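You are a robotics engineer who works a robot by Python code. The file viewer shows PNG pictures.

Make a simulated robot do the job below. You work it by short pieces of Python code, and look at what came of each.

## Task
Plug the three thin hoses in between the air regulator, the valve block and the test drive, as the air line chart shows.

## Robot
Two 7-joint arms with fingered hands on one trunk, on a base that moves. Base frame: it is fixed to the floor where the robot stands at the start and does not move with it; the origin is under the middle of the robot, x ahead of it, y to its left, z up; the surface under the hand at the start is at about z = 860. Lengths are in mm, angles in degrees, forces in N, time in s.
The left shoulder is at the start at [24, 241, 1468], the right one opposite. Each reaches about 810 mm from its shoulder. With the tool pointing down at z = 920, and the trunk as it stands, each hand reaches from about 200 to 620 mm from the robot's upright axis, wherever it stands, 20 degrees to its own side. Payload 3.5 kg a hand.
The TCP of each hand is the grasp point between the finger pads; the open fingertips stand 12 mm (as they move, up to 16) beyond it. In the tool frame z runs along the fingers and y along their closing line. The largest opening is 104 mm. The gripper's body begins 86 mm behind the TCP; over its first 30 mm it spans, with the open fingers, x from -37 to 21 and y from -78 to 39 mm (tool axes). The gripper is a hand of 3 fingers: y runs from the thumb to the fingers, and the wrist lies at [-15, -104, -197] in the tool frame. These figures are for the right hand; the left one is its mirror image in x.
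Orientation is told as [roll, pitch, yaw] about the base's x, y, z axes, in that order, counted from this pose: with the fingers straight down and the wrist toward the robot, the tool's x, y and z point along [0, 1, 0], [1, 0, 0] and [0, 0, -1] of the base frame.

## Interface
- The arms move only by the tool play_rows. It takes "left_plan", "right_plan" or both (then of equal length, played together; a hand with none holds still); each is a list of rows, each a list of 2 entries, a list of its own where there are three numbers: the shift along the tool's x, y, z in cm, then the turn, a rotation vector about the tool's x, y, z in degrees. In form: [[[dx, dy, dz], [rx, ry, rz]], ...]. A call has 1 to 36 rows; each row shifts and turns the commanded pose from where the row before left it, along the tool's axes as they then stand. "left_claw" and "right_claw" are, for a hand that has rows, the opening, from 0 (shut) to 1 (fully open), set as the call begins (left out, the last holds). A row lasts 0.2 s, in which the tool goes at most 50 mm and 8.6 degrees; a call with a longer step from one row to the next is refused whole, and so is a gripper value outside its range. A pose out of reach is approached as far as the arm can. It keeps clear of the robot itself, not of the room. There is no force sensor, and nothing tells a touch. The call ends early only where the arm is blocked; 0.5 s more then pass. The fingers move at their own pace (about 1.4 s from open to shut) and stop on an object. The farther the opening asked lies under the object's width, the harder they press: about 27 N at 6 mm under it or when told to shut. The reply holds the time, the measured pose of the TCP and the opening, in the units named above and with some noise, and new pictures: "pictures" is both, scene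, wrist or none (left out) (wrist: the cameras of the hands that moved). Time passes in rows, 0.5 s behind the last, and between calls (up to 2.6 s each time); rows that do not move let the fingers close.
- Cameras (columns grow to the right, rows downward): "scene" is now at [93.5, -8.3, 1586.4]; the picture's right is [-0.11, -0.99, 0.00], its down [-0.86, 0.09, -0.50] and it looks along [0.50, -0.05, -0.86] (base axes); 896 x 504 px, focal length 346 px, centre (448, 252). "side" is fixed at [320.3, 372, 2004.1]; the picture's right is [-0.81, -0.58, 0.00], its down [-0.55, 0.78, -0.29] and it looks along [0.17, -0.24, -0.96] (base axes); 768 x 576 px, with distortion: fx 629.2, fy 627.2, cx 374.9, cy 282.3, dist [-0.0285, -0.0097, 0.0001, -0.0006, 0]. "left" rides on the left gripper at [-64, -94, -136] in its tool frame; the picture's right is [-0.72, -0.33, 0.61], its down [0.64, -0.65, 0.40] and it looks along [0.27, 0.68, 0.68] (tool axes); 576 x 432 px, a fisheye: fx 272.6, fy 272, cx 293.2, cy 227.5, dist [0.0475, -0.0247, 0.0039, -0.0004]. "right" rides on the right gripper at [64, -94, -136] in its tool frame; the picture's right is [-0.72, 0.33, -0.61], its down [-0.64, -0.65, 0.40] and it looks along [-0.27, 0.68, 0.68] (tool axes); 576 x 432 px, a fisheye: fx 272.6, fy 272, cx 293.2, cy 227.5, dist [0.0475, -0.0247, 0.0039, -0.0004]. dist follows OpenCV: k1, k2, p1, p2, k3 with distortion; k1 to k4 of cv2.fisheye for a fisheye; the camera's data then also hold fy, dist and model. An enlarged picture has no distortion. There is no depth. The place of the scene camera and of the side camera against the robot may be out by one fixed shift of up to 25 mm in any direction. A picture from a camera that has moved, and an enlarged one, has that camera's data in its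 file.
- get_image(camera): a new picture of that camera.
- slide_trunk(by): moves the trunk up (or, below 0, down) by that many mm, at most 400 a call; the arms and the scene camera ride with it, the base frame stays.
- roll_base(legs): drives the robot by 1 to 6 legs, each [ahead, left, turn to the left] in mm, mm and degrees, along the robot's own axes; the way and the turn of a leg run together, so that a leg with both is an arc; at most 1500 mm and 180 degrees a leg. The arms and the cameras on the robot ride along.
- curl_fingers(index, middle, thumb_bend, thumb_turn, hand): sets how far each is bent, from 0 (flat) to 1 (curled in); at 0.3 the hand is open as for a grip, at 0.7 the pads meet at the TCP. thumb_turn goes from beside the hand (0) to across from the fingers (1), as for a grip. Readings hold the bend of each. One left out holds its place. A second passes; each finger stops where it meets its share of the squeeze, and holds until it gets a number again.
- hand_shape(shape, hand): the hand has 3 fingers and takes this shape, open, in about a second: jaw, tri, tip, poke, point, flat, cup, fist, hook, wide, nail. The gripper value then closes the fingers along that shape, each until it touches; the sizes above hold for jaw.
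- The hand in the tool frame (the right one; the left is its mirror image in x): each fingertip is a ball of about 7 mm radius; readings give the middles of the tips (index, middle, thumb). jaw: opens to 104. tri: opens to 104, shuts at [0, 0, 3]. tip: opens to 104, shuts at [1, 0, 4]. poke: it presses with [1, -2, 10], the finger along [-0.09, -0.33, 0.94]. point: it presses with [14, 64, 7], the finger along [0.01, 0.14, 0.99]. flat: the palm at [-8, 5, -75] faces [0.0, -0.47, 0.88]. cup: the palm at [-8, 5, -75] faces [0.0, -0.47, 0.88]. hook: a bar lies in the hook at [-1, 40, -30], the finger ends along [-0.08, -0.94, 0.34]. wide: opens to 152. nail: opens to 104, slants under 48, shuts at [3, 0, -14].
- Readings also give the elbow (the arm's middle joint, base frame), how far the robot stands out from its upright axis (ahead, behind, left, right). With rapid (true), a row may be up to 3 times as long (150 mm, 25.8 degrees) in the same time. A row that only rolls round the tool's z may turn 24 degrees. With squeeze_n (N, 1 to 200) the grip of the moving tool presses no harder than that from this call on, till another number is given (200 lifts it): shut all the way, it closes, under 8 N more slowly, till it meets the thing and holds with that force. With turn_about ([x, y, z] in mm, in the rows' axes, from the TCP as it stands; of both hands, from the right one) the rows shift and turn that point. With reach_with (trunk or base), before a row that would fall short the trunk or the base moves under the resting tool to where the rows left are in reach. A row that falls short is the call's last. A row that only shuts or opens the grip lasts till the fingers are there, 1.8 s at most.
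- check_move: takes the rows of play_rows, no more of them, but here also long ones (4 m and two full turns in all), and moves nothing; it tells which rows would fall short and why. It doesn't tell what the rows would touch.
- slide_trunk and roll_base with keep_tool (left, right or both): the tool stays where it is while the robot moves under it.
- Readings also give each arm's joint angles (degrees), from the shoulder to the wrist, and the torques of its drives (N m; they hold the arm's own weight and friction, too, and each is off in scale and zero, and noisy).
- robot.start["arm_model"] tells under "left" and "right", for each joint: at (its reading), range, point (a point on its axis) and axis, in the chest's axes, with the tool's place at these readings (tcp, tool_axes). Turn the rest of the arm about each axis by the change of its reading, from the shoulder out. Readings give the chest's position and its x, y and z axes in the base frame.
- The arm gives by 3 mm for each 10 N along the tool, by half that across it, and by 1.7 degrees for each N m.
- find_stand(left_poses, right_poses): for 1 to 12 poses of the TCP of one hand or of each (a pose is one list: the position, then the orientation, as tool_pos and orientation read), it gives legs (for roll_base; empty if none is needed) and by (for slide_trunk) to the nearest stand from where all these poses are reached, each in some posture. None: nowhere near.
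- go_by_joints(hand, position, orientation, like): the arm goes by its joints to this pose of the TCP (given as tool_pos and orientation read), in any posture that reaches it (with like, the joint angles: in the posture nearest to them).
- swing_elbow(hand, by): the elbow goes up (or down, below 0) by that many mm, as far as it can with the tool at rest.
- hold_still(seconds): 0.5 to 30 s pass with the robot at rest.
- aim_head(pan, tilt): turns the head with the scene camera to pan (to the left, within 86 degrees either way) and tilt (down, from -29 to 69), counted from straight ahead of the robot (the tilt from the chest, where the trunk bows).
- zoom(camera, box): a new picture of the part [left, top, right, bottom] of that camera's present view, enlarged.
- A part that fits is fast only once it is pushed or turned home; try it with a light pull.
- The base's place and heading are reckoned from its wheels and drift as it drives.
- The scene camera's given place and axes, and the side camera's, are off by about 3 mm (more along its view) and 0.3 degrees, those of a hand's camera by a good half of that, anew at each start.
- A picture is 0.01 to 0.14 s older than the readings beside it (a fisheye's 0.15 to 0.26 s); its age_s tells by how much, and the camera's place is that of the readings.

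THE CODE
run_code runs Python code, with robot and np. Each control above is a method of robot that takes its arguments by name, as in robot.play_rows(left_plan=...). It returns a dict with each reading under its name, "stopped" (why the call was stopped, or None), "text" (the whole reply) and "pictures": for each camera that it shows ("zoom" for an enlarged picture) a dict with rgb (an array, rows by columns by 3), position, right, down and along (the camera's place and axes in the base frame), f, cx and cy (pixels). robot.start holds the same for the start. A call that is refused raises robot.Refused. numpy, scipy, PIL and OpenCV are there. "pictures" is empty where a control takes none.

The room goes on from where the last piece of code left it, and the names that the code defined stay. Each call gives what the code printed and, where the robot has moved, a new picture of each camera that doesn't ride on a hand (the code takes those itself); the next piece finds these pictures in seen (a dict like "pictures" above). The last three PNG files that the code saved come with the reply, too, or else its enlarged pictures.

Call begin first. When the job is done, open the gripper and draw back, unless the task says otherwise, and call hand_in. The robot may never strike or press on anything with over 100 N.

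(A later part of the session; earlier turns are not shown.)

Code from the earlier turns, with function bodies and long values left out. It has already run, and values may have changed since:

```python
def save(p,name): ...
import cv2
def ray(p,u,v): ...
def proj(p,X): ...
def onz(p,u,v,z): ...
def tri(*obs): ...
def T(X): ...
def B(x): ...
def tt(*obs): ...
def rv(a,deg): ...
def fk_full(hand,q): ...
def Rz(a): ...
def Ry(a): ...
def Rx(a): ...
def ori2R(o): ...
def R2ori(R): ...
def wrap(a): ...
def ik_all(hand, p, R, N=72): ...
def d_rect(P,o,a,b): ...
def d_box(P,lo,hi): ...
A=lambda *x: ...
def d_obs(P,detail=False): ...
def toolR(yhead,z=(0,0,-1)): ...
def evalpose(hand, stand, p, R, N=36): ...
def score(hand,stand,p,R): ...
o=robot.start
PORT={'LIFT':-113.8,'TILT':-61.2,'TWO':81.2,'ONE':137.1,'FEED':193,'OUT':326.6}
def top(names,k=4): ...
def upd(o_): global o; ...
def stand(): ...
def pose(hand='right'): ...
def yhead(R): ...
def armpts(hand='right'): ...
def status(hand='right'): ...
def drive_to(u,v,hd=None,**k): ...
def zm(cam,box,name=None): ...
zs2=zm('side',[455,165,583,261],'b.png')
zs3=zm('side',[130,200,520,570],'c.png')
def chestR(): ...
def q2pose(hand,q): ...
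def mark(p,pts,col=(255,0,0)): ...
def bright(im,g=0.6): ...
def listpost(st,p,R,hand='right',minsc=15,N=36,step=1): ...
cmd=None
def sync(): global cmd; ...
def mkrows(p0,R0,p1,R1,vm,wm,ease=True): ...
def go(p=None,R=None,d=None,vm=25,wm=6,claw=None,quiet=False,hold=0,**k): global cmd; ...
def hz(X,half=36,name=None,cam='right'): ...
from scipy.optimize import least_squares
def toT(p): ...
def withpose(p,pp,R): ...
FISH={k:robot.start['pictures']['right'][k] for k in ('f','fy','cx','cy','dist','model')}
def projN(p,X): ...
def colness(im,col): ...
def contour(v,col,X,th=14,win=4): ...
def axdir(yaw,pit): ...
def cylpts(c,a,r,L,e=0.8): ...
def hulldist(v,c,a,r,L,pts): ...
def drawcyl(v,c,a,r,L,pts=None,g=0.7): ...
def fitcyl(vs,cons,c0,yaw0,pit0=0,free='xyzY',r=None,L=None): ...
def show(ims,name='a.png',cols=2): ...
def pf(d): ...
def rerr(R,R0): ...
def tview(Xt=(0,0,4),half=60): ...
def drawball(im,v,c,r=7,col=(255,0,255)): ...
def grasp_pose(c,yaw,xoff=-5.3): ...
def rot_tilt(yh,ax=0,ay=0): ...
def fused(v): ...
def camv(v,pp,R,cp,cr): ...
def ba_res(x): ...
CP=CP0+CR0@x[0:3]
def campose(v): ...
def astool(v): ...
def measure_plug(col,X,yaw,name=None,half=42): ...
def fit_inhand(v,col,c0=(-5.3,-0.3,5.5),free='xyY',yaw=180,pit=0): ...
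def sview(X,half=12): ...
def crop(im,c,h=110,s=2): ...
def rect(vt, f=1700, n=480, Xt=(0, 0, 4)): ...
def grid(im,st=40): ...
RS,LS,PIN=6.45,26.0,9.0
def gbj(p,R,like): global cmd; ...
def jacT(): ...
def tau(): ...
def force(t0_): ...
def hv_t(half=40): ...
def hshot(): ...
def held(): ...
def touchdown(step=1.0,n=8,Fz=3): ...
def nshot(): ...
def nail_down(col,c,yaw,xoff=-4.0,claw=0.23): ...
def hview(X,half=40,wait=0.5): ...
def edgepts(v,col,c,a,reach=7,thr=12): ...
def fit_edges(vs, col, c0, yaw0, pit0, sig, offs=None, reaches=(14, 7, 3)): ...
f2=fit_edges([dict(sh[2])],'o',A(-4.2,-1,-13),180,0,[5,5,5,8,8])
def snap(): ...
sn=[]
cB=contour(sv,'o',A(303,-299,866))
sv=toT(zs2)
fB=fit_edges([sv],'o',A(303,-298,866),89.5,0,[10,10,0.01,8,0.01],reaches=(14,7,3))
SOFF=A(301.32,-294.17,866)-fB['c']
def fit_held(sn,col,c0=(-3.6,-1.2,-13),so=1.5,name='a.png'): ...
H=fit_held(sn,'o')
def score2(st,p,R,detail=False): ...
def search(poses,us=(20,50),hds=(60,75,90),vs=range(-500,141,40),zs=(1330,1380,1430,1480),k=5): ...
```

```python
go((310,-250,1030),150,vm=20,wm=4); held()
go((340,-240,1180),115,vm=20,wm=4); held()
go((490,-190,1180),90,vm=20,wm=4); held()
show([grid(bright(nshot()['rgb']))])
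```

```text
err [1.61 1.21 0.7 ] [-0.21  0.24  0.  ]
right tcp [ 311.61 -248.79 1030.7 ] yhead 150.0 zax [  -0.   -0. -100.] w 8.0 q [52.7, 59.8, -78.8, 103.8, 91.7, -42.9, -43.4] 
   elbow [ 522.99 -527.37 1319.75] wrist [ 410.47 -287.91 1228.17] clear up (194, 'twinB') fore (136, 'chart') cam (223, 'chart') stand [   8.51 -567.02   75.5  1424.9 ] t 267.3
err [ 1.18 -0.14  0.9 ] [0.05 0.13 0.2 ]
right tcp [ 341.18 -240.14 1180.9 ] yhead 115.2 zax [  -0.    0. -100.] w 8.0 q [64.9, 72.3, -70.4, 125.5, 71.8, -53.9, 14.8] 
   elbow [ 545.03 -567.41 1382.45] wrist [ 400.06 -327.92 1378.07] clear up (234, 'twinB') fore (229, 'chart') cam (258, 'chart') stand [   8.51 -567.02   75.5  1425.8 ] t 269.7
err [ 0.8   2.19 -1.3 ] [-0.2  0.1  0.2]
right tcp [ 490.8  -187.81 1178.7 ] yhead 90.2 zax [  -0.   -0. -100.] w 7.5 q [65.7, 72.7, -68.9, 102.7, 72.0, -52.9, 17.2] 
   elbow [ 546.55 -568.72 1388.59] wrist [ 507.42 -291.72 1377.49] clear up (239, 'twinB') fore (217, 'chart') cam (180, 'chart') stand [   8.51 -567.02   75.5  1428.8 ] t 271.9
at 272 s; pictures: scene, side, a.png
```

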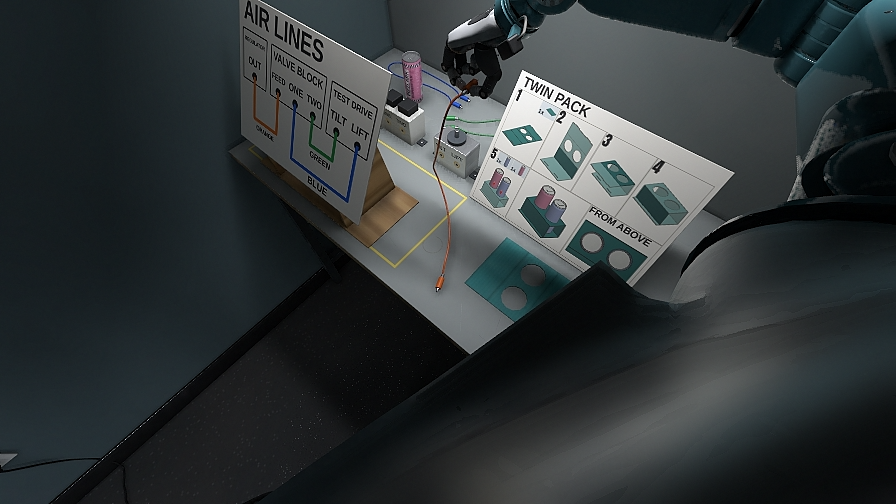

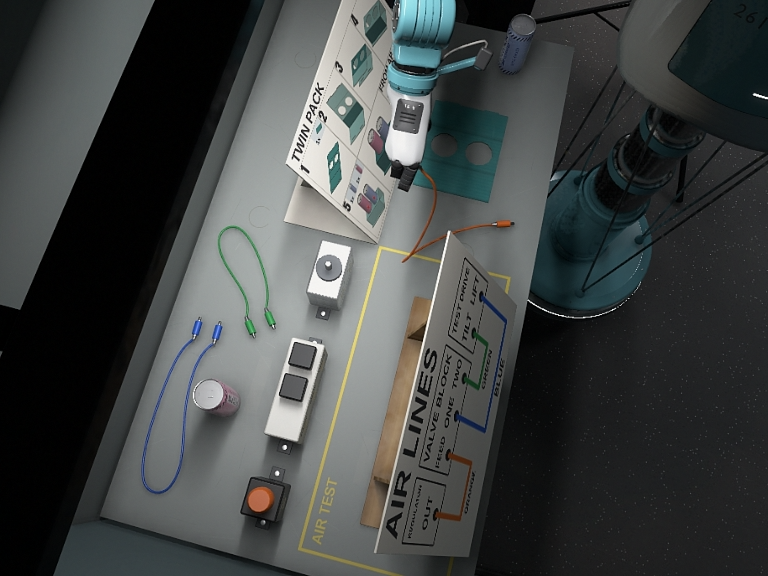

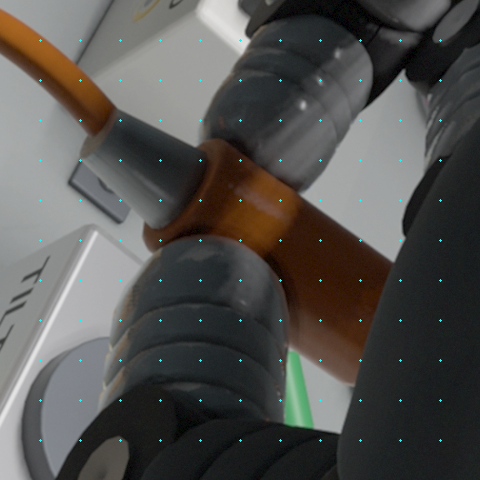

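```python
for st in [(40,-200,85,1380),(40,-150,85,1400),(40,-130,75.5,1400),(40,-60,75.5,1400)]:
    for ax in (0,12):
        print(st,ax); r_=evalpose('right',st,A(545,193,880),rot_tilt(90,ax,0),36)
        if r_ is None: continue
        Q,E,cl,mg=r_
        for i in range(len(Q)):
            if cl[i]>40 and mg[i]>8 and Q[i,5]<0: print('   ',np.round(Q[i]),np.round(E[i]),round(cl[i]),round(mg[i]))
```

```text
(40, -200, 85, 1380) 0
    [  74.   59. -136.   72.  -55.   -6.  163.] [ 542.  -62. 1312.] 71 9
    [  65.   62. -120.   72.    5.   -3.   94.] [ 548.  -83. 1298.] 65 27
    [  53.   64. -101.   72.   58.   -7.   34.] [ 550. -102. 1282.] 59 46
    [ 40.  64. -81.  72.  66. -12.  17.] [ 549. -120. 1264.] 53 66
    [ 28.  63. -62.  72.  67. -18.   8.] [ 544. -136. 1244.] 46 70
    [ 19.  59. -46.  72.  66. -24.   1.] [ 536. -149. 1224.] 40 70
(40, -200, 85, 1380) 12
    [  77.   53. -138.   65.  120.  -10.   -8.] [ 527.  -36. 1317.] 71 9
    [  71.   57. -124.   65.  103.  -15.    2.] [ 534.  -53. 1303.] 64 23
    [  62.   59. -108.   65.   92.  -21.    4.] [ 538.  -69. 1288.] 55 39
    [ 52.  60. -91.  65.  84. -26.   3.] [ 539.  -85. 1271.] 47 56
(40, -150, 85, 1400) 0
    [  66.   65. -130.   77.  -53.  -11.  154.] [ 555.  -46. 1323.] 87 17
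    [  53.   68. -110.   77.  -26.   -6.  119.] [ 558.  -69. 1309.] 79 37
    [ 37.  69. -87.  77.  27.  -6.  58.] [ 558.  -91. 1292.] 69 60
    [ 22.  67. -65.  77.  53. -11.  24.] [ 554. -111. 1273.] 58 67
    [ 10.  64. -46.  77.  60. -16.   9.] [ 546. -128. 1254.] 48 67
(40, -150, 85, 1400) 12
    [  73.   60. -136.   73.   83.   -6.   24.] [ 544.  -16. 1332.] 87 11
    [  64.   63. -119.   73.   81.  -12.   18.] [ 550.  -37. 1317.] 82 28
    [  52.   65. -100.   73.   77.  -18.   14.] [ 552.  -57. 1301.] 72 47
    [ 38.  65. -79.  73.  74. -24.   9.] [ 550.  -75. 1283.] 61 68
    [ 26.  63. -60.  73.  70. -30.   5.] [ 545.  -91. 1263.] 48 71
(40, -130, 75.5, 1400) 0
    [  72.   53. -137.   73.  -60.   -9.  163.] [ 544.  -51. 1319.] 82 9
    [  65.   56. -122.   73.  -28.   -4.  123.] [ 549.  -73. 1306.] 74 25
    [  55.   59. -106.   73.   44.   -5.   43.] [ 549.  -93. 1290.] 66 41
    [ 44.  59. -88.  73.  63. -10.  16.] [ 546. -112. 1272.] 57 59
    [ 33.  58. -71.  73.  66. -16.   5.] [ 539. -128. 1253.] 48 71
(40, -130, 75.5, 1400) 12
    [  70.   51. -126.   67.   95.  -13.    6.] [ 538.  -42. 1313.] 76 21
    [  62.   54. -112.   67.   87.  -18.    6.] [ 541.  -60. 1297.] 67 35
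    [ 53.  55. -96.  67.  80. -24.   4.] [ 540.  -77. 1280.] 56 51
    [ 44.  55. -80.  67.  74. -30.   1.] [ 535.  -91. 1262.] 45 65
(40, -60, 75.5, 1400) 0
    [  69.   64. -134.   84.  -53.  -13.  147.] [ 565.  -37. 1327.] 91 13
    [  56.   68. -114.   84.  -32.   -8.  118.] [ 565.  -63. 1312.] 82 33
    [ 39.  69. -91.  84.  16.  -7.  63.] [ 562.  -88. 1295.] 71 56
    [ 21.  68. -67.  84.  48. -11.  23.] [ 554. -109. 1275.] 57 60
    [  8.  64. -47.  84.  58. -16.   6.] [ 542. -128. 1254.] 42 60
(40, -60, 75.5, 1400) 12
    [  67.   63. -124.   82.   61.  -12.   33.] [ 562.  -29. 1324.] 89 23
    [  54.   65. -104.   82.   65.  -18.   21.] [ 562.  -52. 1306.] 77 43
    [ 39.  66. -83.  82.  65. -24.  13.] [ 557.  -73. 1286.] 64 62
    [ 25.  64. -62.  82.  64. -30.   6.] [ 549.  -90. 1264.] 49 62
at 272 s; pictures: none, as the robot has not moved
```

```python
go((525,-190,1140),90,vm=20,wm=4,quiet=True); held()
drive_to(35,-370); sync(); status(); held()
save(robot.get_image(camera='side')['pictures']['side'],'a.png')
```

```text
right tcp [ 554.1    8.4 1139.8] yhead 90.3 zax [   0.   -0. -100.] w 7.5 q [61.4, 72.3, -70.0, 94.8, 75.1, -45.9, 9.1] 
   elbow [ 573.64 -372.33 1377.46] wrist [ 569.06  -95.48 1336.05] clear up (217, 'twinB') fore (147, 'chart') cam (72, 'chart') stand [  38.   -368.05   75.2  1427.3 ] t 277.5
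at 278 s; pictures: scene, side, a.png
```

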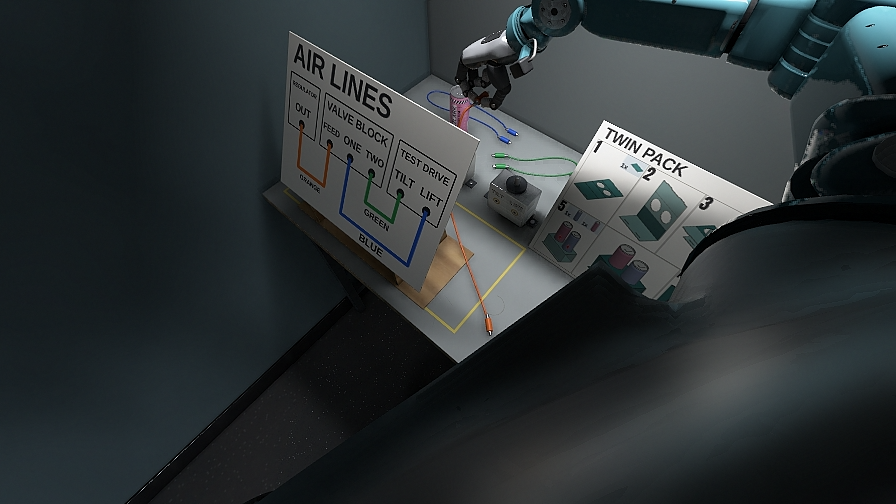

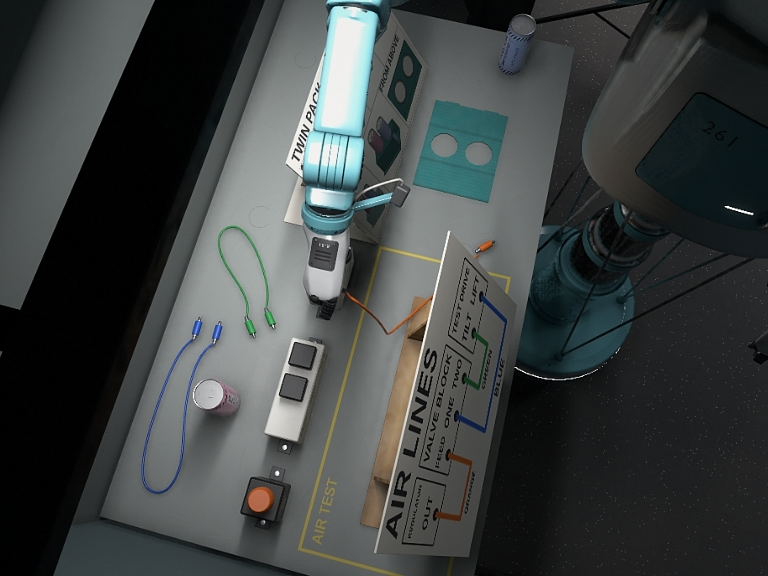

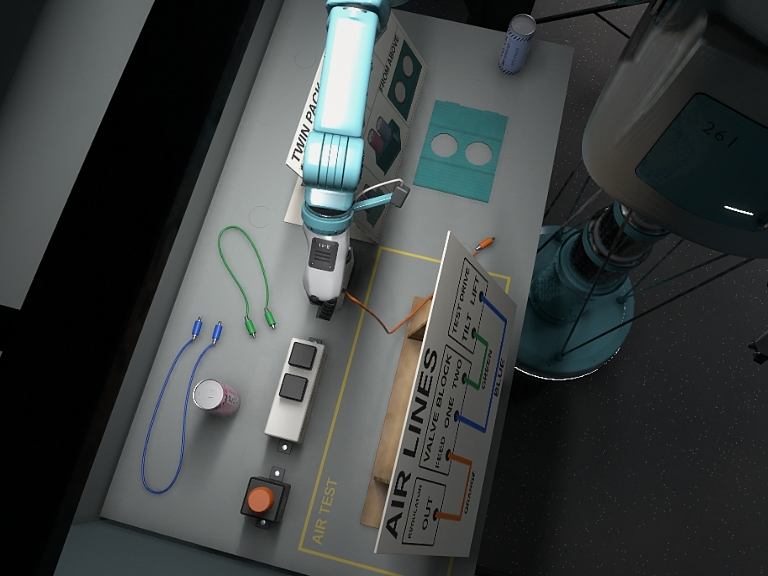

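```python
go((545,-10,1050),90,vm=20,wm=4); held()
go((540,-20,960),90,vm=15,wm=4); held()
sv=zm('side',[300,190,540,370],'a.png')
```

```text
err [-3.18 -0.43 -1.  ] [-0.1 -0.   0.3]
right tcp [ 541.82  -10.43 1049.  ] yhead 90.3 zax [   0.   -0. -100.] w 7.5 q [51.0, 69.9, -73.3, 92.2, 66.8, -33.2, 13.6] 
   elbow [ 567.73 -373.67 1350.22] wrist [ 558.53 -113.89 1246.26] clear up (195, 'twinB') fore (98, 'chart') cam (43, 'chart') stand [  38.02 -367.73   75.2  1427.4 ] t 280.0
err [-1.6  -0.58 -0.5 ] [-0.2 -0.   0.3]
right tcp [538.4  -20.58 959.5 ] yhead 90.3 zax [   0.   -0. -100.] w 7.8 q [42.6, 62.3, -75.3, 80.9, 62.5, -22.2, 13.1] 
   elbow [ 551.29 -358.59 1308.74] wrist [ 553.63 -123.99 1155.97] clear up (168, 'twinB') fore (89, 'twinF') cam (84, 'chart') stand [  38.02 -367.73   75.2  1427.4 ] t 282.0
at 282 s; pictures: scene, side, a.png
```

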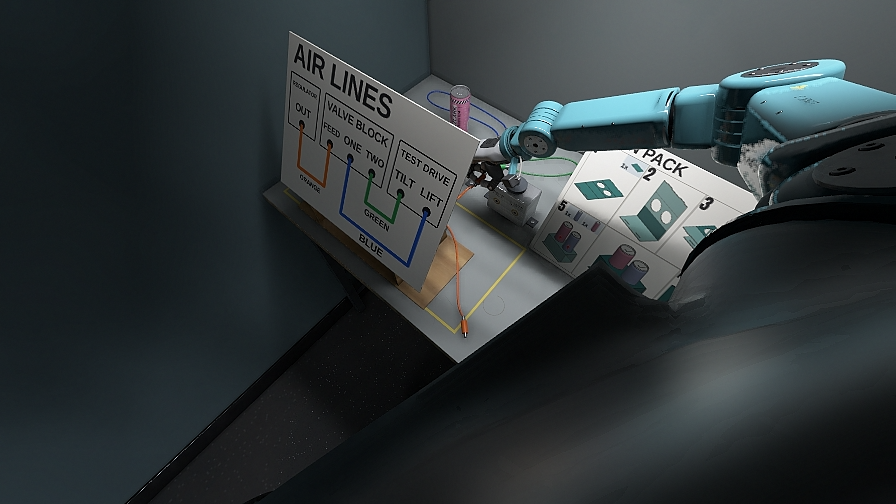

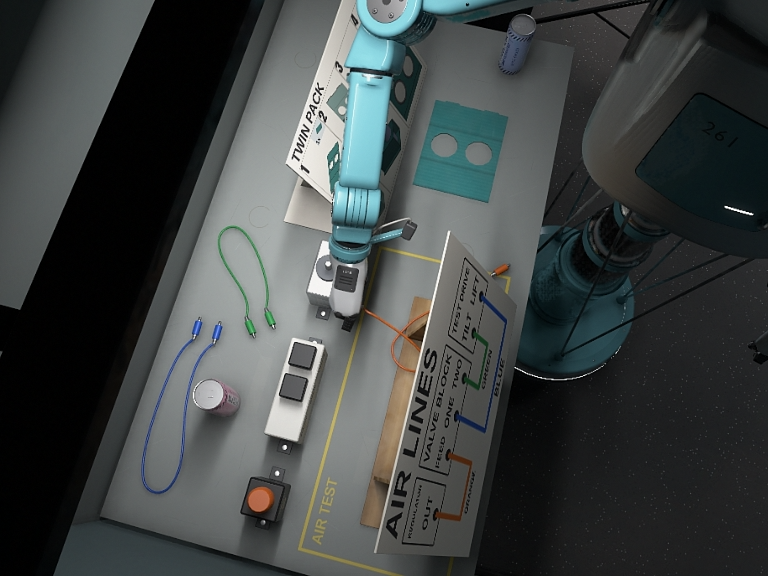

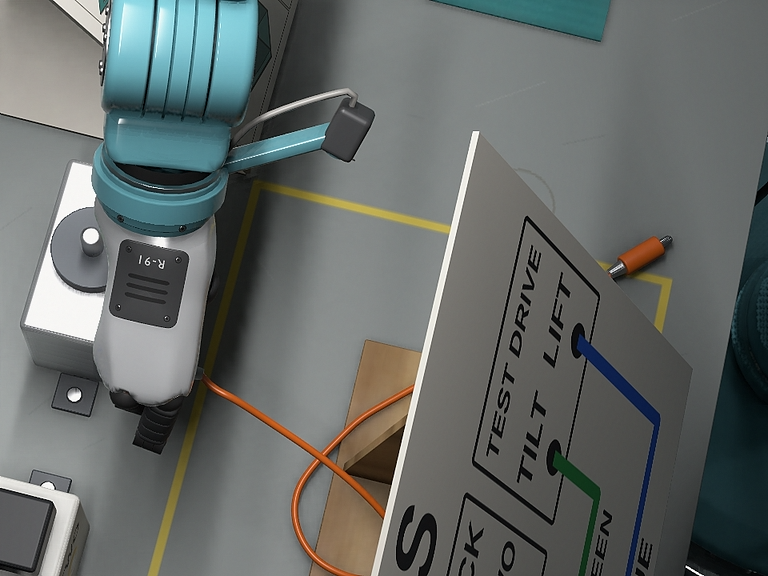

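```python
go((535,-20,965),90,vm=15,wm=4,quiet=True)
drive_to(38,-260); sync(); status(); held()
sv=zm('side',[280,230,540,425],'a.png')
```

```text
right tcp [533.47  82.66 964.  ] yhead 89.8 zax [  -0.   -0. -100.] w 7.8 q [42.1, 62.9, -74.2, 82.9, 59.3, -23.4, 16.6] 
   elbow [ 551.52 -257.61 1310.37] wrist [ 548.16  -20.46 1161.6 ] clear up (163, 'chart') fore (85, 'chart') cam (76, 'chart') stand [  32.35 -261.41   75.2  1427.6 ] t 284.5
at 285 s; pictures: scene, side, a.png
```

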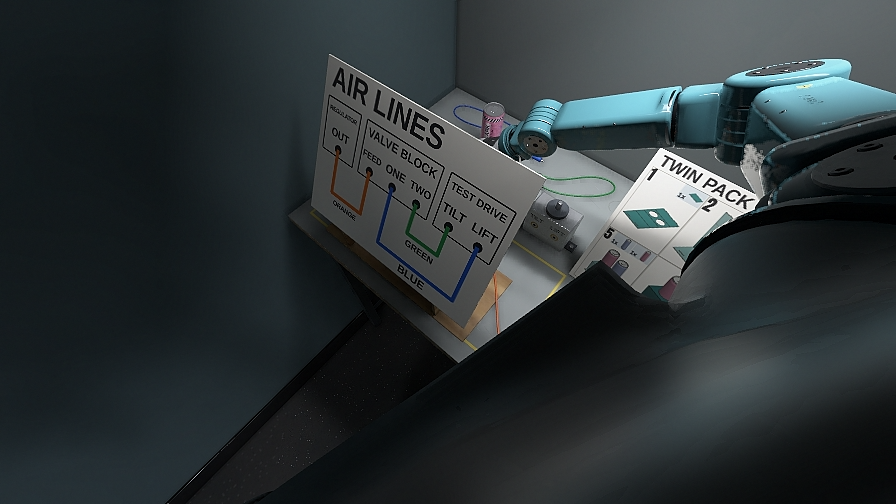

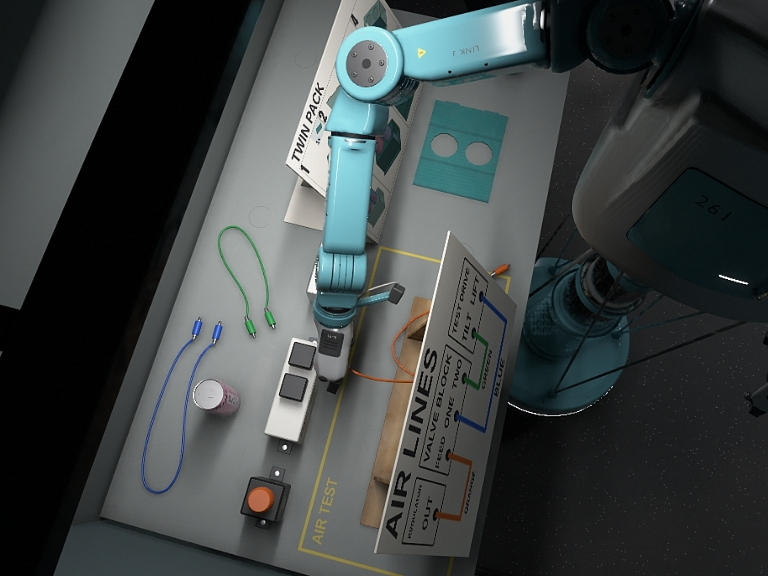

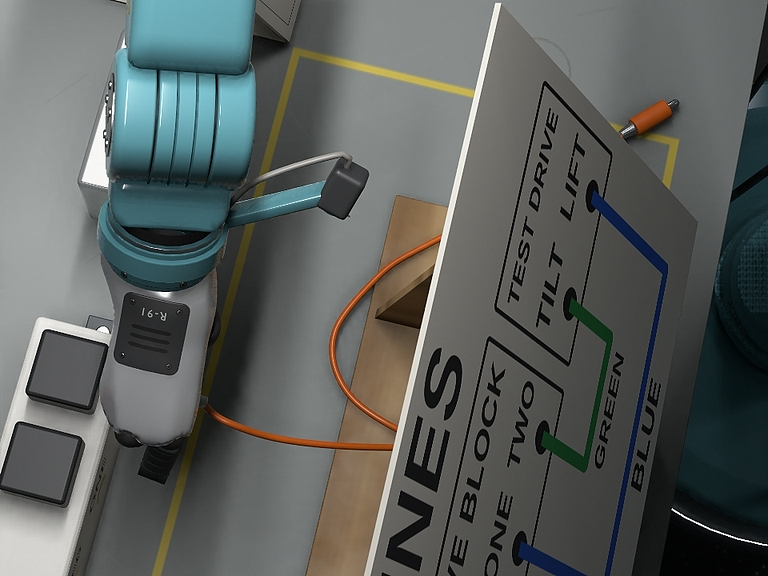

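```python
drive_to(36,-155); sync(); status(); held()
drive_to(36,-90,keep_tool='right'); sync(); status(); held()
sv=zm('side',[280,260,540,455],'a.png')
r=robot.get_image(camera='right')['pictures']['right']; save(r,'b.png')
```

```text
right tcp [538.82 190.27 965.  ] yhead 89.7 zax [  -0.   -0. -100.] w 7.4 q [42.1, 62.9, -74.2, 82.9, 59.3, -23.4, 16.6] 
   elbow [ 555.18 -151.01 1310.19] wrist [ 552.32   85.97 1161.14] clear up (100, 'chart') fore (88, 'chart') cam (80, 'chart') stand [  39.3 -159.9   75.3 1427.3] t 286.1
right tcp [539.5  188.72 964.6 ] yhead 89.7 zax [  -0.   -0. -100.] w 7.4 q [31.6, 73.4, -71.0, 94.3, 48.3, -18.3, 28.0] 
   elbow [ 566.07 -135.55 1336.35] wrist [ 553.66   83.68 1162.67] clear up (109, 'chart') fore (92, 'chart') cam (81, 'chart') stand [  34.98  -90.6    75.2  1428.5 ] t 288.5
at 288 s; pictures: scene, side, a.png, b.png
```

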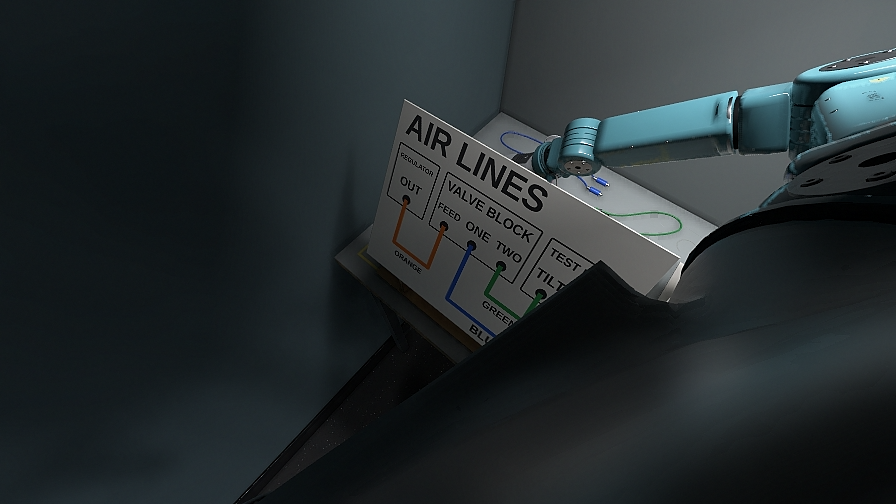

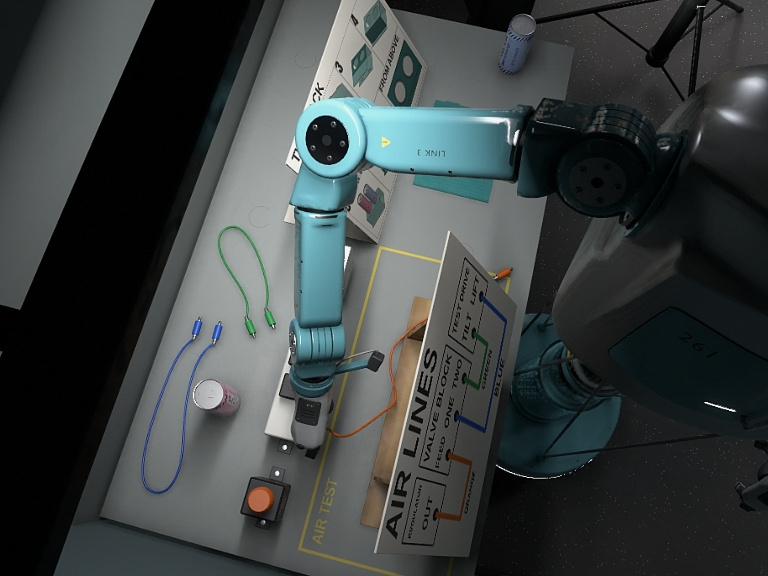

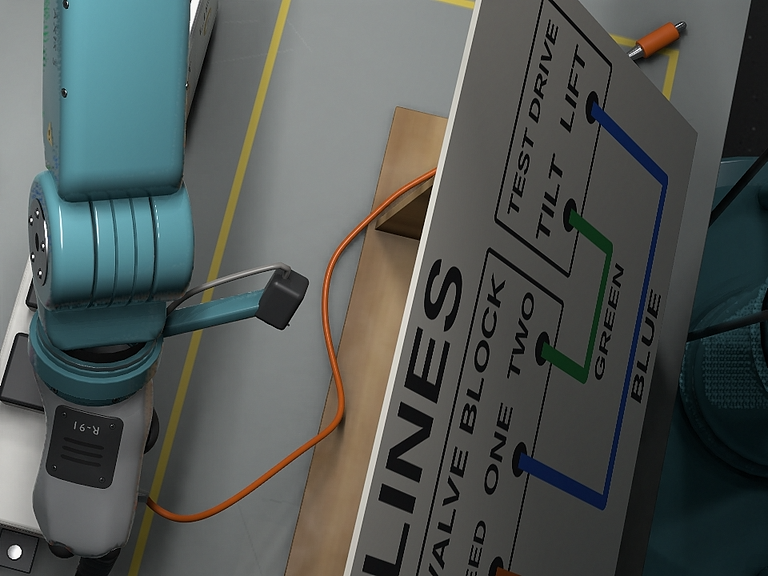

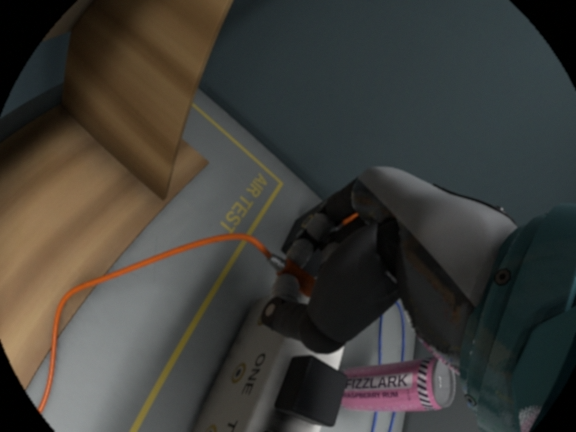

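```python
rT=withpose(r,*pose())
print('prop feet',T(onz(zs3,462,428,872)),T(onz(zs3,512,211,872)),onz(rT,165,198,872))
for (u_,v_) in [(185,130),(210,60),(232,0)]:
    o_,d_=ray(rT,u_,v_); print('prop edge',o_+d_*(243-o_[1])/d_[1])
def ring(v,X,name=None):
    im=np.asarray(v['rgb']).astype(np.float32); D=cv2.GaussianBlur(0.5*(im[...,0]+im[...,1])-im[...,2],(0,0),1.0)
    c=projN(v,A(*X)); sc=v['f']/np.linalg.norm(A(*X)-v['position']); yy,xx=np.mgrid[:D.shape[0],:D.shape[1]]
    near=np.hypot(xx-c[0],yy-c[1])<16*sc; bg=np.median(D[near]); pk=np.percentile(D[near],99.3)
    m=((D>(bg+pk)/2)&near).astype(np.uint8); cs,hh=cv2.findContours(m,cv2.RETR_CCOMP,cv2.CHAIN_APPROX_NONE)
    i=max(range(len(cs)),key=lambda k:cv2.contourArea(cs[k])); outer=cs[i][:,0].astype(float); j=hh[0][i][2]
    inner=None
    if j>=0:
        ch=[k for k in range(len(cs)) if hh[0][k][3]==i]; inner=cs[max(ch,key=lambda k:cv2.contourArea(cs[k]))][:,0].astype(float)
    v['outer'],v['inner']=outer,inner; return v
def ringres(v,X,ro,ri,dp=np.zeros(3),yaw=0):
    n=A(np.cos(np.radians(yaw)),np.sin(np.radians(yaw)),0); out=[]
    for pts,r0,b in ((v['outer'],ro,0.5),(v['inner'],ri,-0.5)):
        if pts is None: continue
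        d=((pts[::2,0]-v['cx'])/v['f'])[:,None]*v['right']+((pts[::2,1]-v['cy'])/v['f'])[:,None]*v['down']+v['along']; o_=v['position']+dp
        P=o_+d*(((X-o_)@n)/(d@n))[:,None]; rad=np.linalg.norm(P-X,axis=1); Pm=X+(P-X)*(r0/rad)[:,None]
        q=dict(v); q['position']=o_; out.append(np.sign(rad-r0)*np.linalg.norm(projN(q,Pm)-pts[::2],axis=1)+b)
    return np.concatenate(out)
RO,RI=7.5,4.5
def fit_port(vs,X0,free_r=False,sp=0.45):
    def res(x):
        out=[]
        for i,v in enumerate(vs):
            e=ringres(v,x[:3],x[3],x[4],x[5+3*i:8+3*i]); out.append(np.sign(e)*np.sqrt(np.log1p((e/FS_)**2))*FS_*0.3)
        return np.concatenate(out+[x[5:]/sp,(x[3:5]-A(RO,RI))/(3 if free_r else 0.05)])
    x=np.r_[X0,RO,RI,np.zeros(3*len(vs))]
    for FS_ in (30,3,1.5): sol=least_squares(res,x,max_nfev=30); x=sol.x
    print('port',x[:3],'r',x[3:5],'sd',np.sqrt(np.diag(np.linalg.inv(sol.jac.T@sol.jac)))[:4],'dp',x[5:]); ims=[]
    for i,v in enumerate(vs):
        q=dict(v); q['position']=v['position']+x[5+3*i:8+3*i]; im=bright(v['rgb'],0.6).copy(); t=np.linspace(0,2*np.pi,60)
        for r0 in x[3:5]: cv2.polylines(im,[np.round(projN(q,x[:3]+r0*np.stack([0*t,np.cos(t),np.sin(t)],1))*16).astype(np.int32)],True,(255,0,255),1,cv2.LINE_AA,4)
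        ims.append(im)
    return x,ims
Rins=rot_tilt(90,10,0); XF=A(571.5,193,895); pv=[]
go((530,250,930),Rins,vm=15,wm=4); pv.append(hview(XF,40))
go((528,248,890),vm=15,wm=4); pv.append(hview(XF,40)); held()
r=robot.get_image(camera='right')['pictures']['right']
show([bright(v['rgb']) for v in pv]+[bright(r['rgb'])],cols=3)
```

```text
prop feet [431.36 237.34 872.  ] [433.88 -16.82 872.  ] [433.21 238.32 872.  ]
prop edge [419.39 243.   954.99]
prop edge [ 410.02  243.   1015.46]
prop edge [ 400.9   243.   1055.38]
err [-0.76 -0.61 -0.1 ] [ 0.1  -0.2   0.13]
right tcp [529.24 249.39 929.9 ] yhead 90.1 zax [  0. -17. -99.] w 7.4 q [44.1, 56.1, -75.7, 74.6, 65.8, -32.4, 9.1] 
   elbow [ 539.16  -54.86 1293.38] wrist [ 543.17  181.17 1142.85] clear up (71, 'chart') fore (76, 'chart') cam (75, 'prop') stand [  34.92  -90.47   75.2  1428.5 ] t 290.1
err [-0.46  0.33 -0.3 ] [ 0.   -0.3   0.15]
right tcp [527.54 248.33 889.7 ] yhead 90.1 zax [  1. -17. -98.] w 7.9 q [41.4, 50.8, -76.0, 65.5, 68.6, -27.6, 3.7] 
   elbow [ 522.81  -43.18 1271.12] wrist [ 542.17  179.53 1102.55] clear up (50, 'chart') fore (64, 'chart') cam (46, 'prop') stand [  34.92  -90.47   75.2  1428.5 ] t 291.9
at 292 s; pictures: scene, side, a.png
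```

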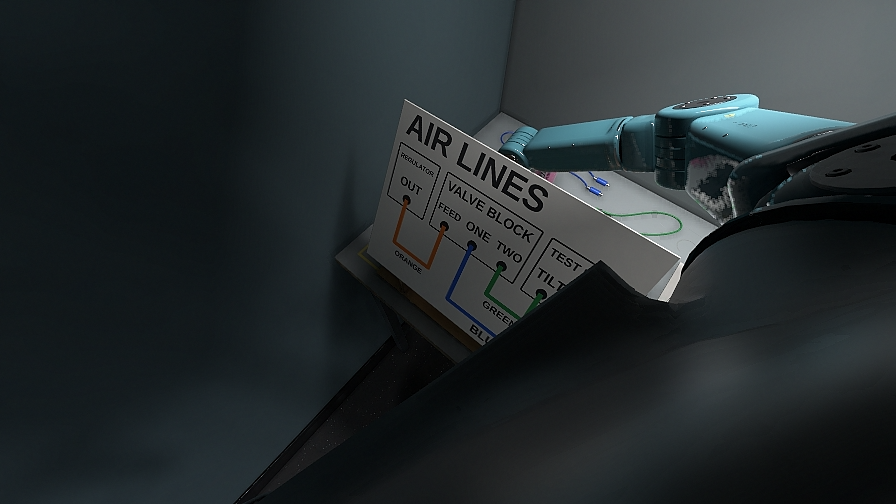

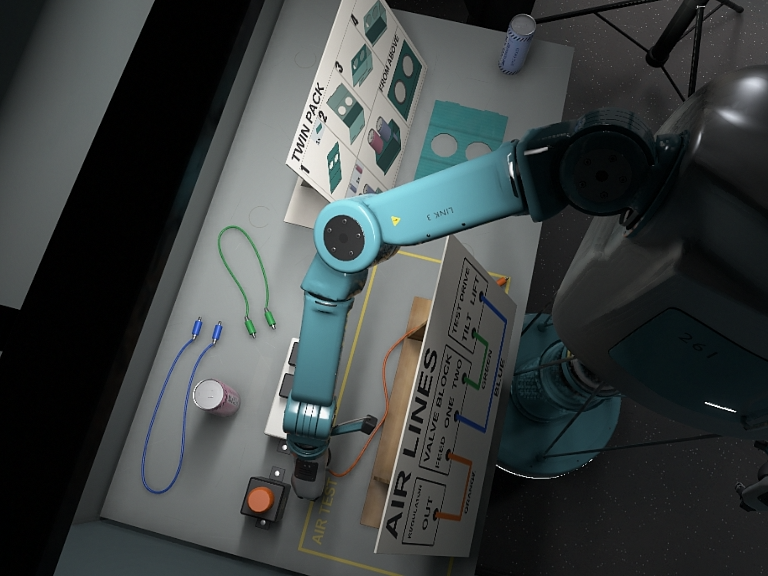

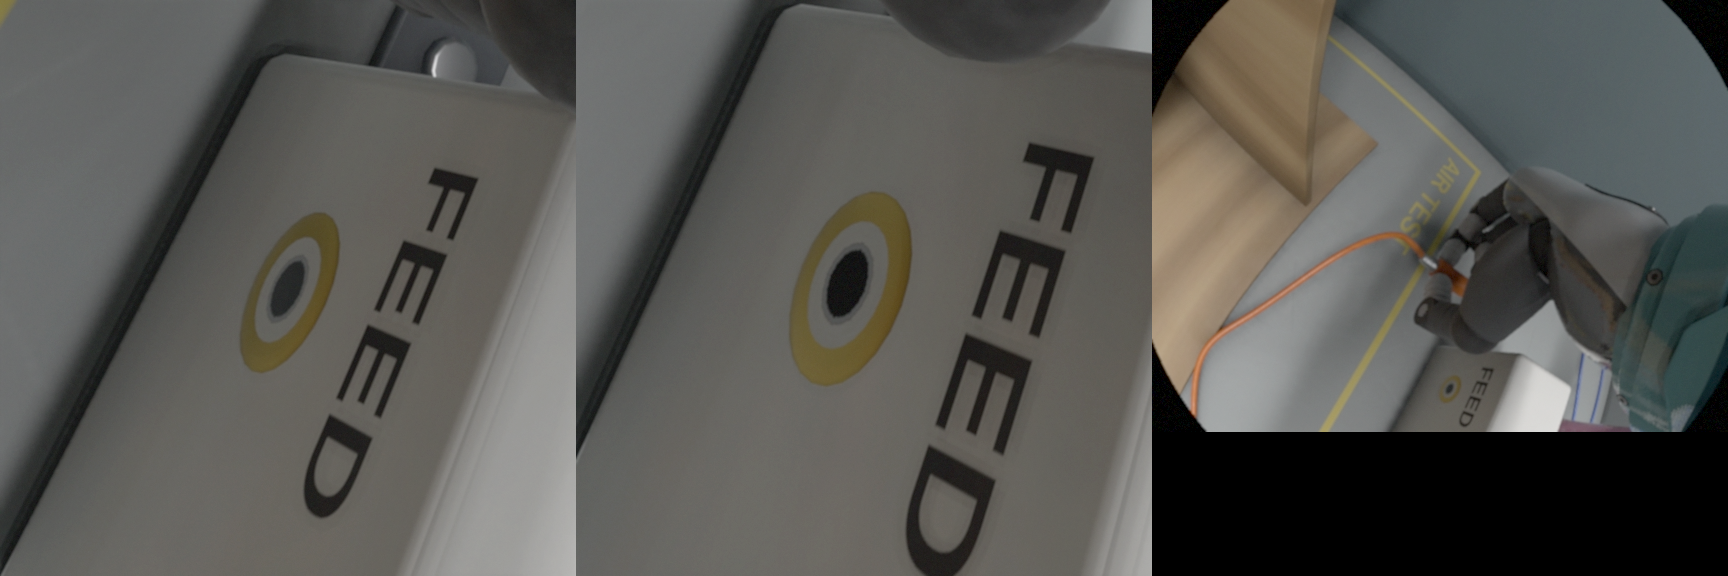

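```python
go((515,235,895),vm=12,quiet=True); pv.append(hview(XF,40))
go((535,235,882),vm=12,quiet=True); pv.append(hview(XF,40))
pv=[ring(v,XF) for v in pv]
xF,ims=fit_port(pv,XF,True); show([crop(im,projN(v,xF[:3]),130,1.5) for im,v in zip(ims,pv)],cols=4)
XO=xF[:3]-A(0,56,0); po=[]
go((535,195,900),vm=12,quiet=True); po.append(hview(XO,40))
go((520,195,884),vm=12,quiet=True); po.append(hview(XO,40))
go((535,195,884),vm=12,quiet=True); po.append(hview(XO,40)); status(); held()
po=[ring(v,XO) for v in po]; RO,RI=xF[3:5]
xO,ims=fit_port(po,XO,False)
sn=[snap()]; fh=fit_edges([dict(sn[-1]['hand'])],'o',H['c'],180,-3,[3,3,3,8,8])
show([fh['ims'][0],crop(drawcyl(sn[0]['side'],fh['c'],fh['a'],RS,LS),projN(sn[0]['side'],fh['c']),120,2)],'b.png')
```

```text
port [569.41 190.08 897.85] r [9.41 6.31] sd [1.65 0.38 2.31 0.15] dp [-0.19  0.19 -0.09  0.01 -0.09  0.16  0.01 -0.03 -0.04  0.18 -0.07 -0.03]
Traceback (most recent call last):
  File "code55", line 8, in <module>
    go((520,195,884),vm=12,quiet=True); po.append(hview(XO,40))
                                                  ~~~~~^^^^^^^
  File "code43", line 5, in hview
    return _hview(X,half)
  File "code26", line 9, in hview
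    z=zm('right',[c[0]-half,c[1]-half,c[0]+half,c[1]+half])
  File "code11", line 4, in zm
    p=robot.zoom(camera=cam,box=[int(round(b)) for b in box])['pictures']['zoom']
      ~~~~~~~~~~^^^^^^^^^^^^^^^^^^^^^^^^^^^^^^^^^^^^^^^^^^^^^
Refused: 440 is not a number from 0 to 432
at 299 s; pictures: scene, side, a.png
```

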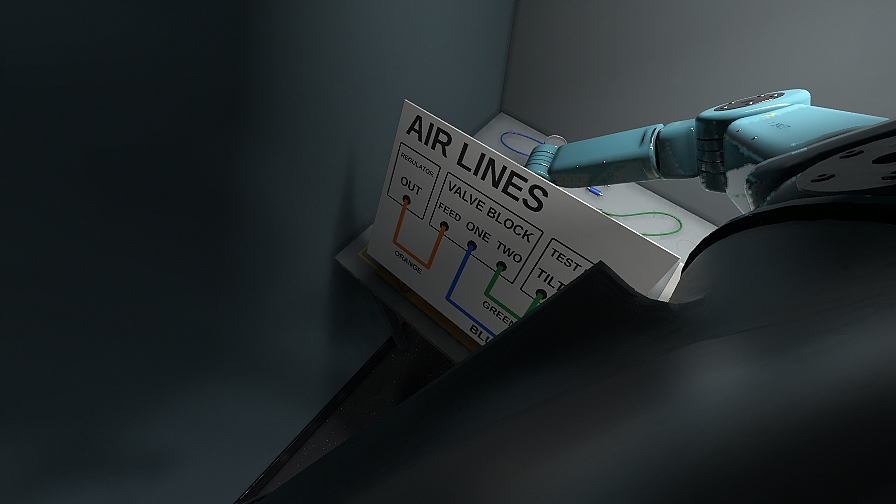

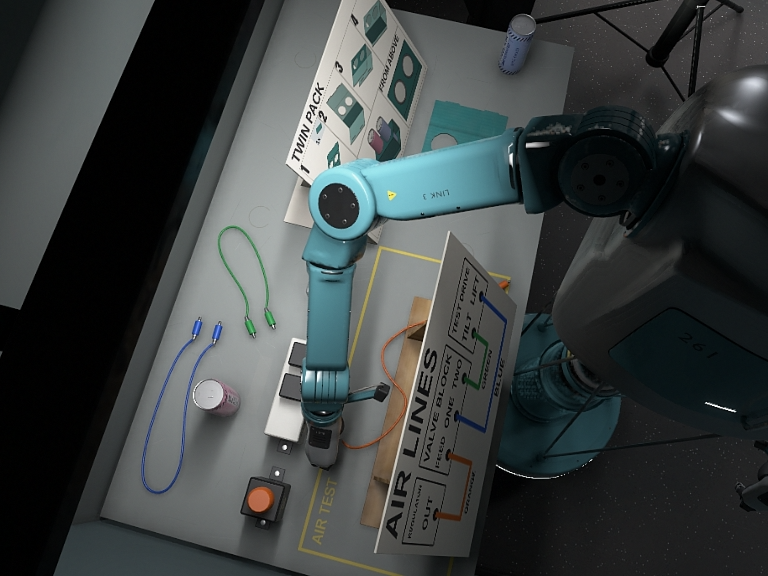

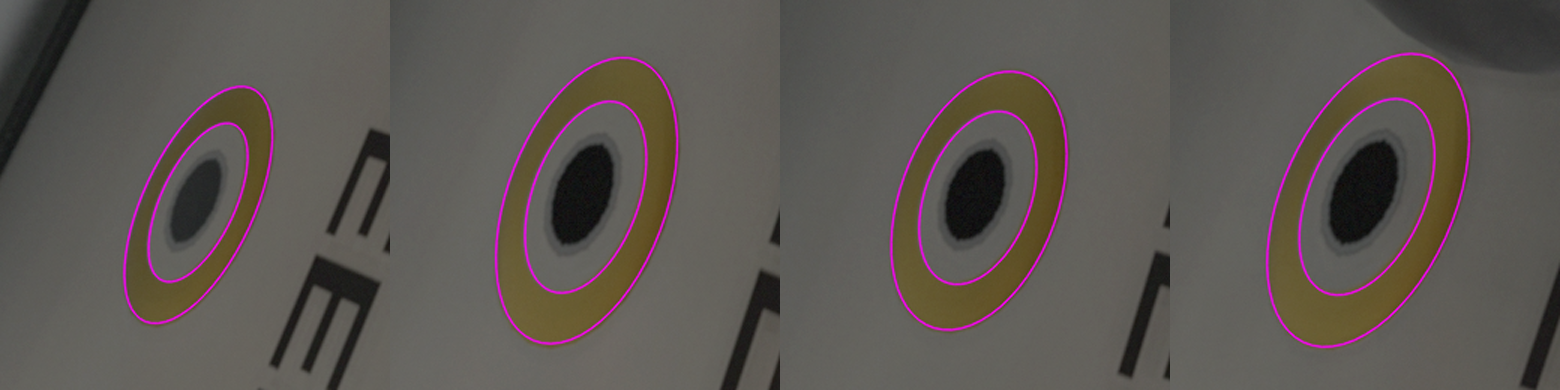

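```python
def _hview(X,half=40):
    c=proj(withpose(FISH,*pose()),A(*X)); c=np.clip(c,half,A(576,432)-half)
    z=zm('right',[c[0]-half,c[1]-half,c[0]+half,c[1]+half])
    v=dict(z); v['meas']=toT(z); v['cmd']=cmd; v['read']=pose(); v['fp']=fused(v); return withpose(v,*v['fp'])
_d_obs=d_obs
def d_obs(P,detail=False):
    D=_d_obs(P,True) if detail else None
    pr=np.minimum(d_rect(P,A(434,-17,870),A(-42,0,240),A(-60,0,-10.5)),d_rect(P,A(434,238,870),A(-42,0,240),A(-60,0,-10.5)))
    if detail: D['rib']=float(pr.min()); return D
    return np.minimum(_d_obs(P),pr)
XF=xF[:3].copy(); pw=[]
plan2=[]
for ax,off in [(25,(-42,-45,40)),(38,(-42,-45,40)),(38,(-42,-40,60)),(10,(-42,-45,70)),(-3,(-42,-45,40))]:
    R=rot_tilt(90,ax,0); p=XF-R@A(*off); plan2.append((p,R)); print(p,score2(stand(),p,R),d_obs((p+R@CP)[None],True)['rib'])
```

```text
[527.41 247.77 915.08] (np.float64(60.39043326669555), (array([  67.,   42., -116.,   55.,  101.,  -35.,   -3.]), array([ 505.,   31., 1324.]), 60, 31)) 67.06593340929369
[527.41 250.17 901.66] (-99, None) 65.68810088025621
[527.41 258.54 920.5 ] (-99, None) 71.78146466256726
[527.41 246.55 958.97] (np.float64(74.05716643226171), (array([ 48.,  59., -80.,  79.,  68., -34.,  11.]), array([ 544.,  -63., 1314.]), 74, 65)) 93.77592923602926
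[527.41 232.93 940.15] (np.float64(55.069221617294275), (array([ 21.,  60., -52.,  83.,  55., -22.,   9.]), array([ 533., -122., 1275.]), 61, 61)) 126.118128835323
at 299 s; pictures: none, as the robot has not moved
```

```python
for i in (4,3,0):
    p,R=plan2[i]; go(p,R,vm=15,wm=4); held(); pw.append(ring(hview(XF,40),XF))
    go(d=(4,-5,8),vm=5,quiet=True); pw.append(ring(hview(XF,40),XF))
go((535,225,905),Rins,vm=15,wm=4)
xF,ims=fit_port(pv+pw,XF,True); show([crop(im,projN(v,xF[:3]),120,1.3) for im,v in zip(ims[4:],pw)],cols=6)
```

```text
err [-0.84  0.22  0.25] [-0.2 -0.  -0. ]
right tcp [526.56 233.15 940.4 ] yhead 90.0 zax [   0.    5. -100.] w 7.6 q [32.0, 63.9, -69.0, 84.9, 47.4, -17.0, 25.1] 
   elbow [ 550.67 -105.68 1299.27] wrist [ 543.04  119.   1132.42] clear up (79, 'chart') fore (82, 'chart') cam (67, 'prop') stand [  34.92  -90.47   75.2  1428.6 ] t 300.6
err [-0.33 -0.51 -0.57] [ 0.1  -0.1   0.12]
right tcp [527.08 246.04 958.4 ] yhead 90.1 zax [  0. -17. -99.] w 7.8 q [44.8, 59.9, -73.8, 81.3, 64.4, -36.2, 11.9] 
   elbow [ 548.71  -66.45 1307.48] wrist [ 541.75  178.37 1171.85] clear up (84, 'chart') fore (79, 'chart') cam (65, 'rib') stand [  34.92  -90.47   75.2  1428.6 ] t 304.1
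err [1.33 0.31 0.32] [ 0.1  -0.45  0.01]
right tcp [528.73 248.08 915.4 ] yhead 89.8 zax [  1. -42. -91.] w 7.8 q [50.2, 45.2, -77.6, 58.5, 73.7, -48.7, -0.5] 
   elbow [ 511.05   -1.26 1282.08] wrist [ 540.86  237.74 1139.34] clear up (53, 'chart') fore (58, 'chart') cam (39, 'rib') stand [  34.92  -90.47   75.2  1429.5 ] t 307.6
err [-0.85  0.9   0.3 ] [-0.1 -0.   0.1]
right tcp [534.15 225.9  905.3 ] yhead 90.1 zax [  0. -18. -98.] w 7.4 q [39.8, 56.6, -75.2, 72.9, 67.1, -28.1, 6.5] 
   elbow [ 537.69  -65.95 1286.36] wrist [ 549.56  157.95 1118.69] clear up (66, 'chart') fore (78, 'chart') cam (62, 'prop') stand [  34.92  -90.47   75.2  1429.5 ] t 310.9
port [568.31 189.69 899.44] r [9.24 6.21] sd [0.48 0.17 0.76 0.04] dp [-0.43 -0.1  -0.15  0.14 -0.33  0.04  0.29 -0.11 -0.2   0.35 -0.11 -0.22  0.2   0.    0.1  -0.    0.41  0.36  0.13  0.84  0.39 -0.33 -0.4  -0.02
 -0.34 -0.1  -0.3  -0.01 -0.09 -0.  ]
at 311 s; pictures: scene, side, a.png
```

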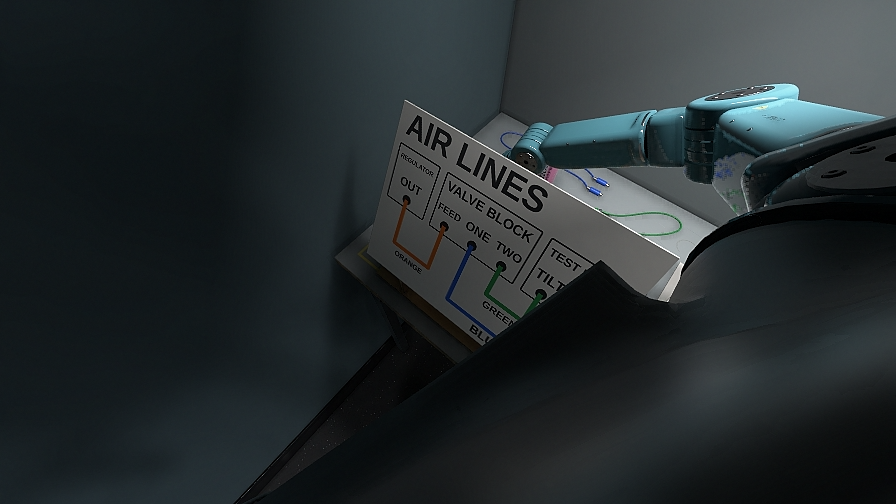

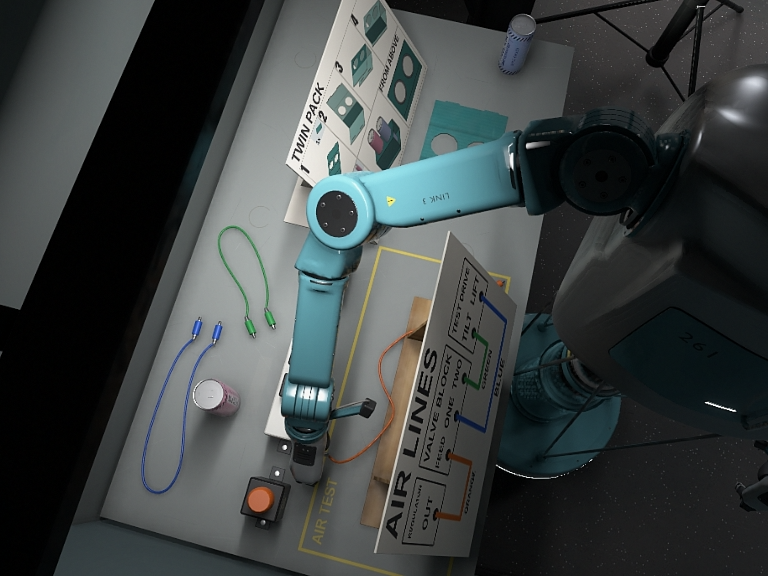

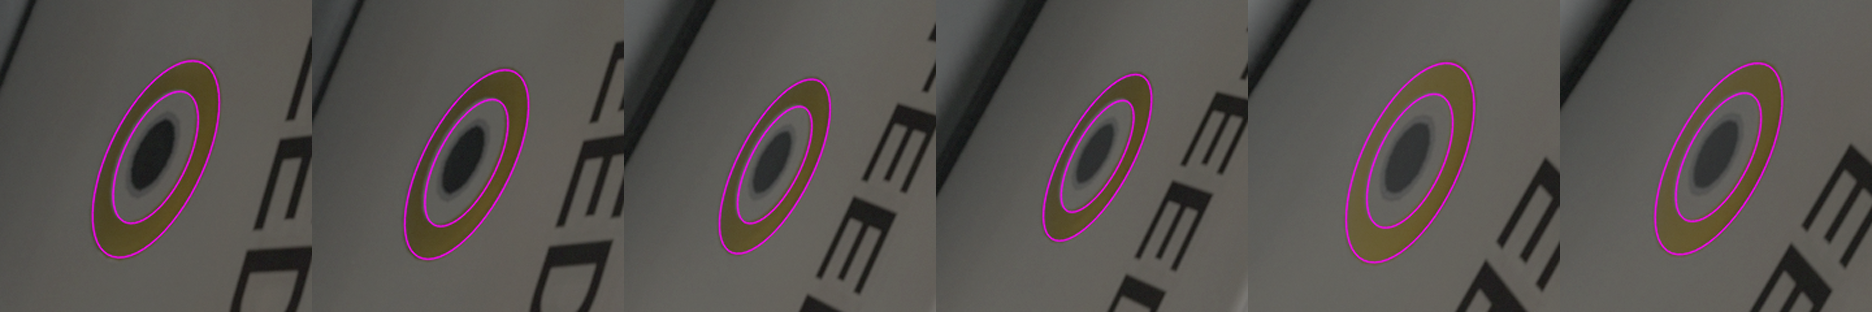

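```python
RO,RI=xF[3:5]; XF=A(568.3,189.7,899.5)
go((531,190,887),Rins,vm=12,hold=2); held()
h1=nshot(); fa=fit_edges([dict(h1)],'o',A(-3.6,-1,-12),179,-3,[3,3,3,8,8]); fb=fit_edges([dict(h1)],'o',A(-3.6,-1,-12),179,-3,[1,0.5,0.5,1,8])
po=[ring(hview(XF-A(0,56,0),40),XF-A(0,56,0))]; xO,ims=fit_port(po,XF-A(0,56,0))
show([fb['ims'][0],ims[0]])
print(o['right_fingertips'])
```

```text
err [-1.06  0.62  0.7 ] [-0.2 -0.   0.1]
right tcp [529.94 190.62 887.7 ] yhead 90.1 zax [  0. -18. -98.] w 7.4 q [34.7, 59.3, -75.1, 76.3, 62.0, -24.2, 11.3] 
   elbow [ 541.03  -86.86 1285.39] wrist [ 545.7   123.67 1100.88] clear up (67, 'chart') fore (78, 'chart') cam (48, 'prop') stand [  34.92  -90.47   75.2  1429.5 ] t 312.4
c [ -3.91  -0.41 -10.53] Y 181.5 P -3.8 tip [-25.85  -0.98 -12.  ] sd [0.26 0.42 0.52 1.86 2.39] n [191] med [0.39]
c [ -3.47  -1.1  -11.4 ] Y 179.3 P -1.0 tip [-25.46  -0.82 -11.8 ] sd [0.15 0.24 0.3  0.82 1.11] n [191] med [0.53]
port [566.78 134.41 901.61] r [9.25 6.19] sd [0.75 0.46 0.94 0.05] dp [0. 0. 0.]
[[3.4, 9.4, -13.8], [-8.5, -1.5, -59.1], [2.3, -12.2, -14.3]]
at 313 s; pictures: scene, side, a.png
```

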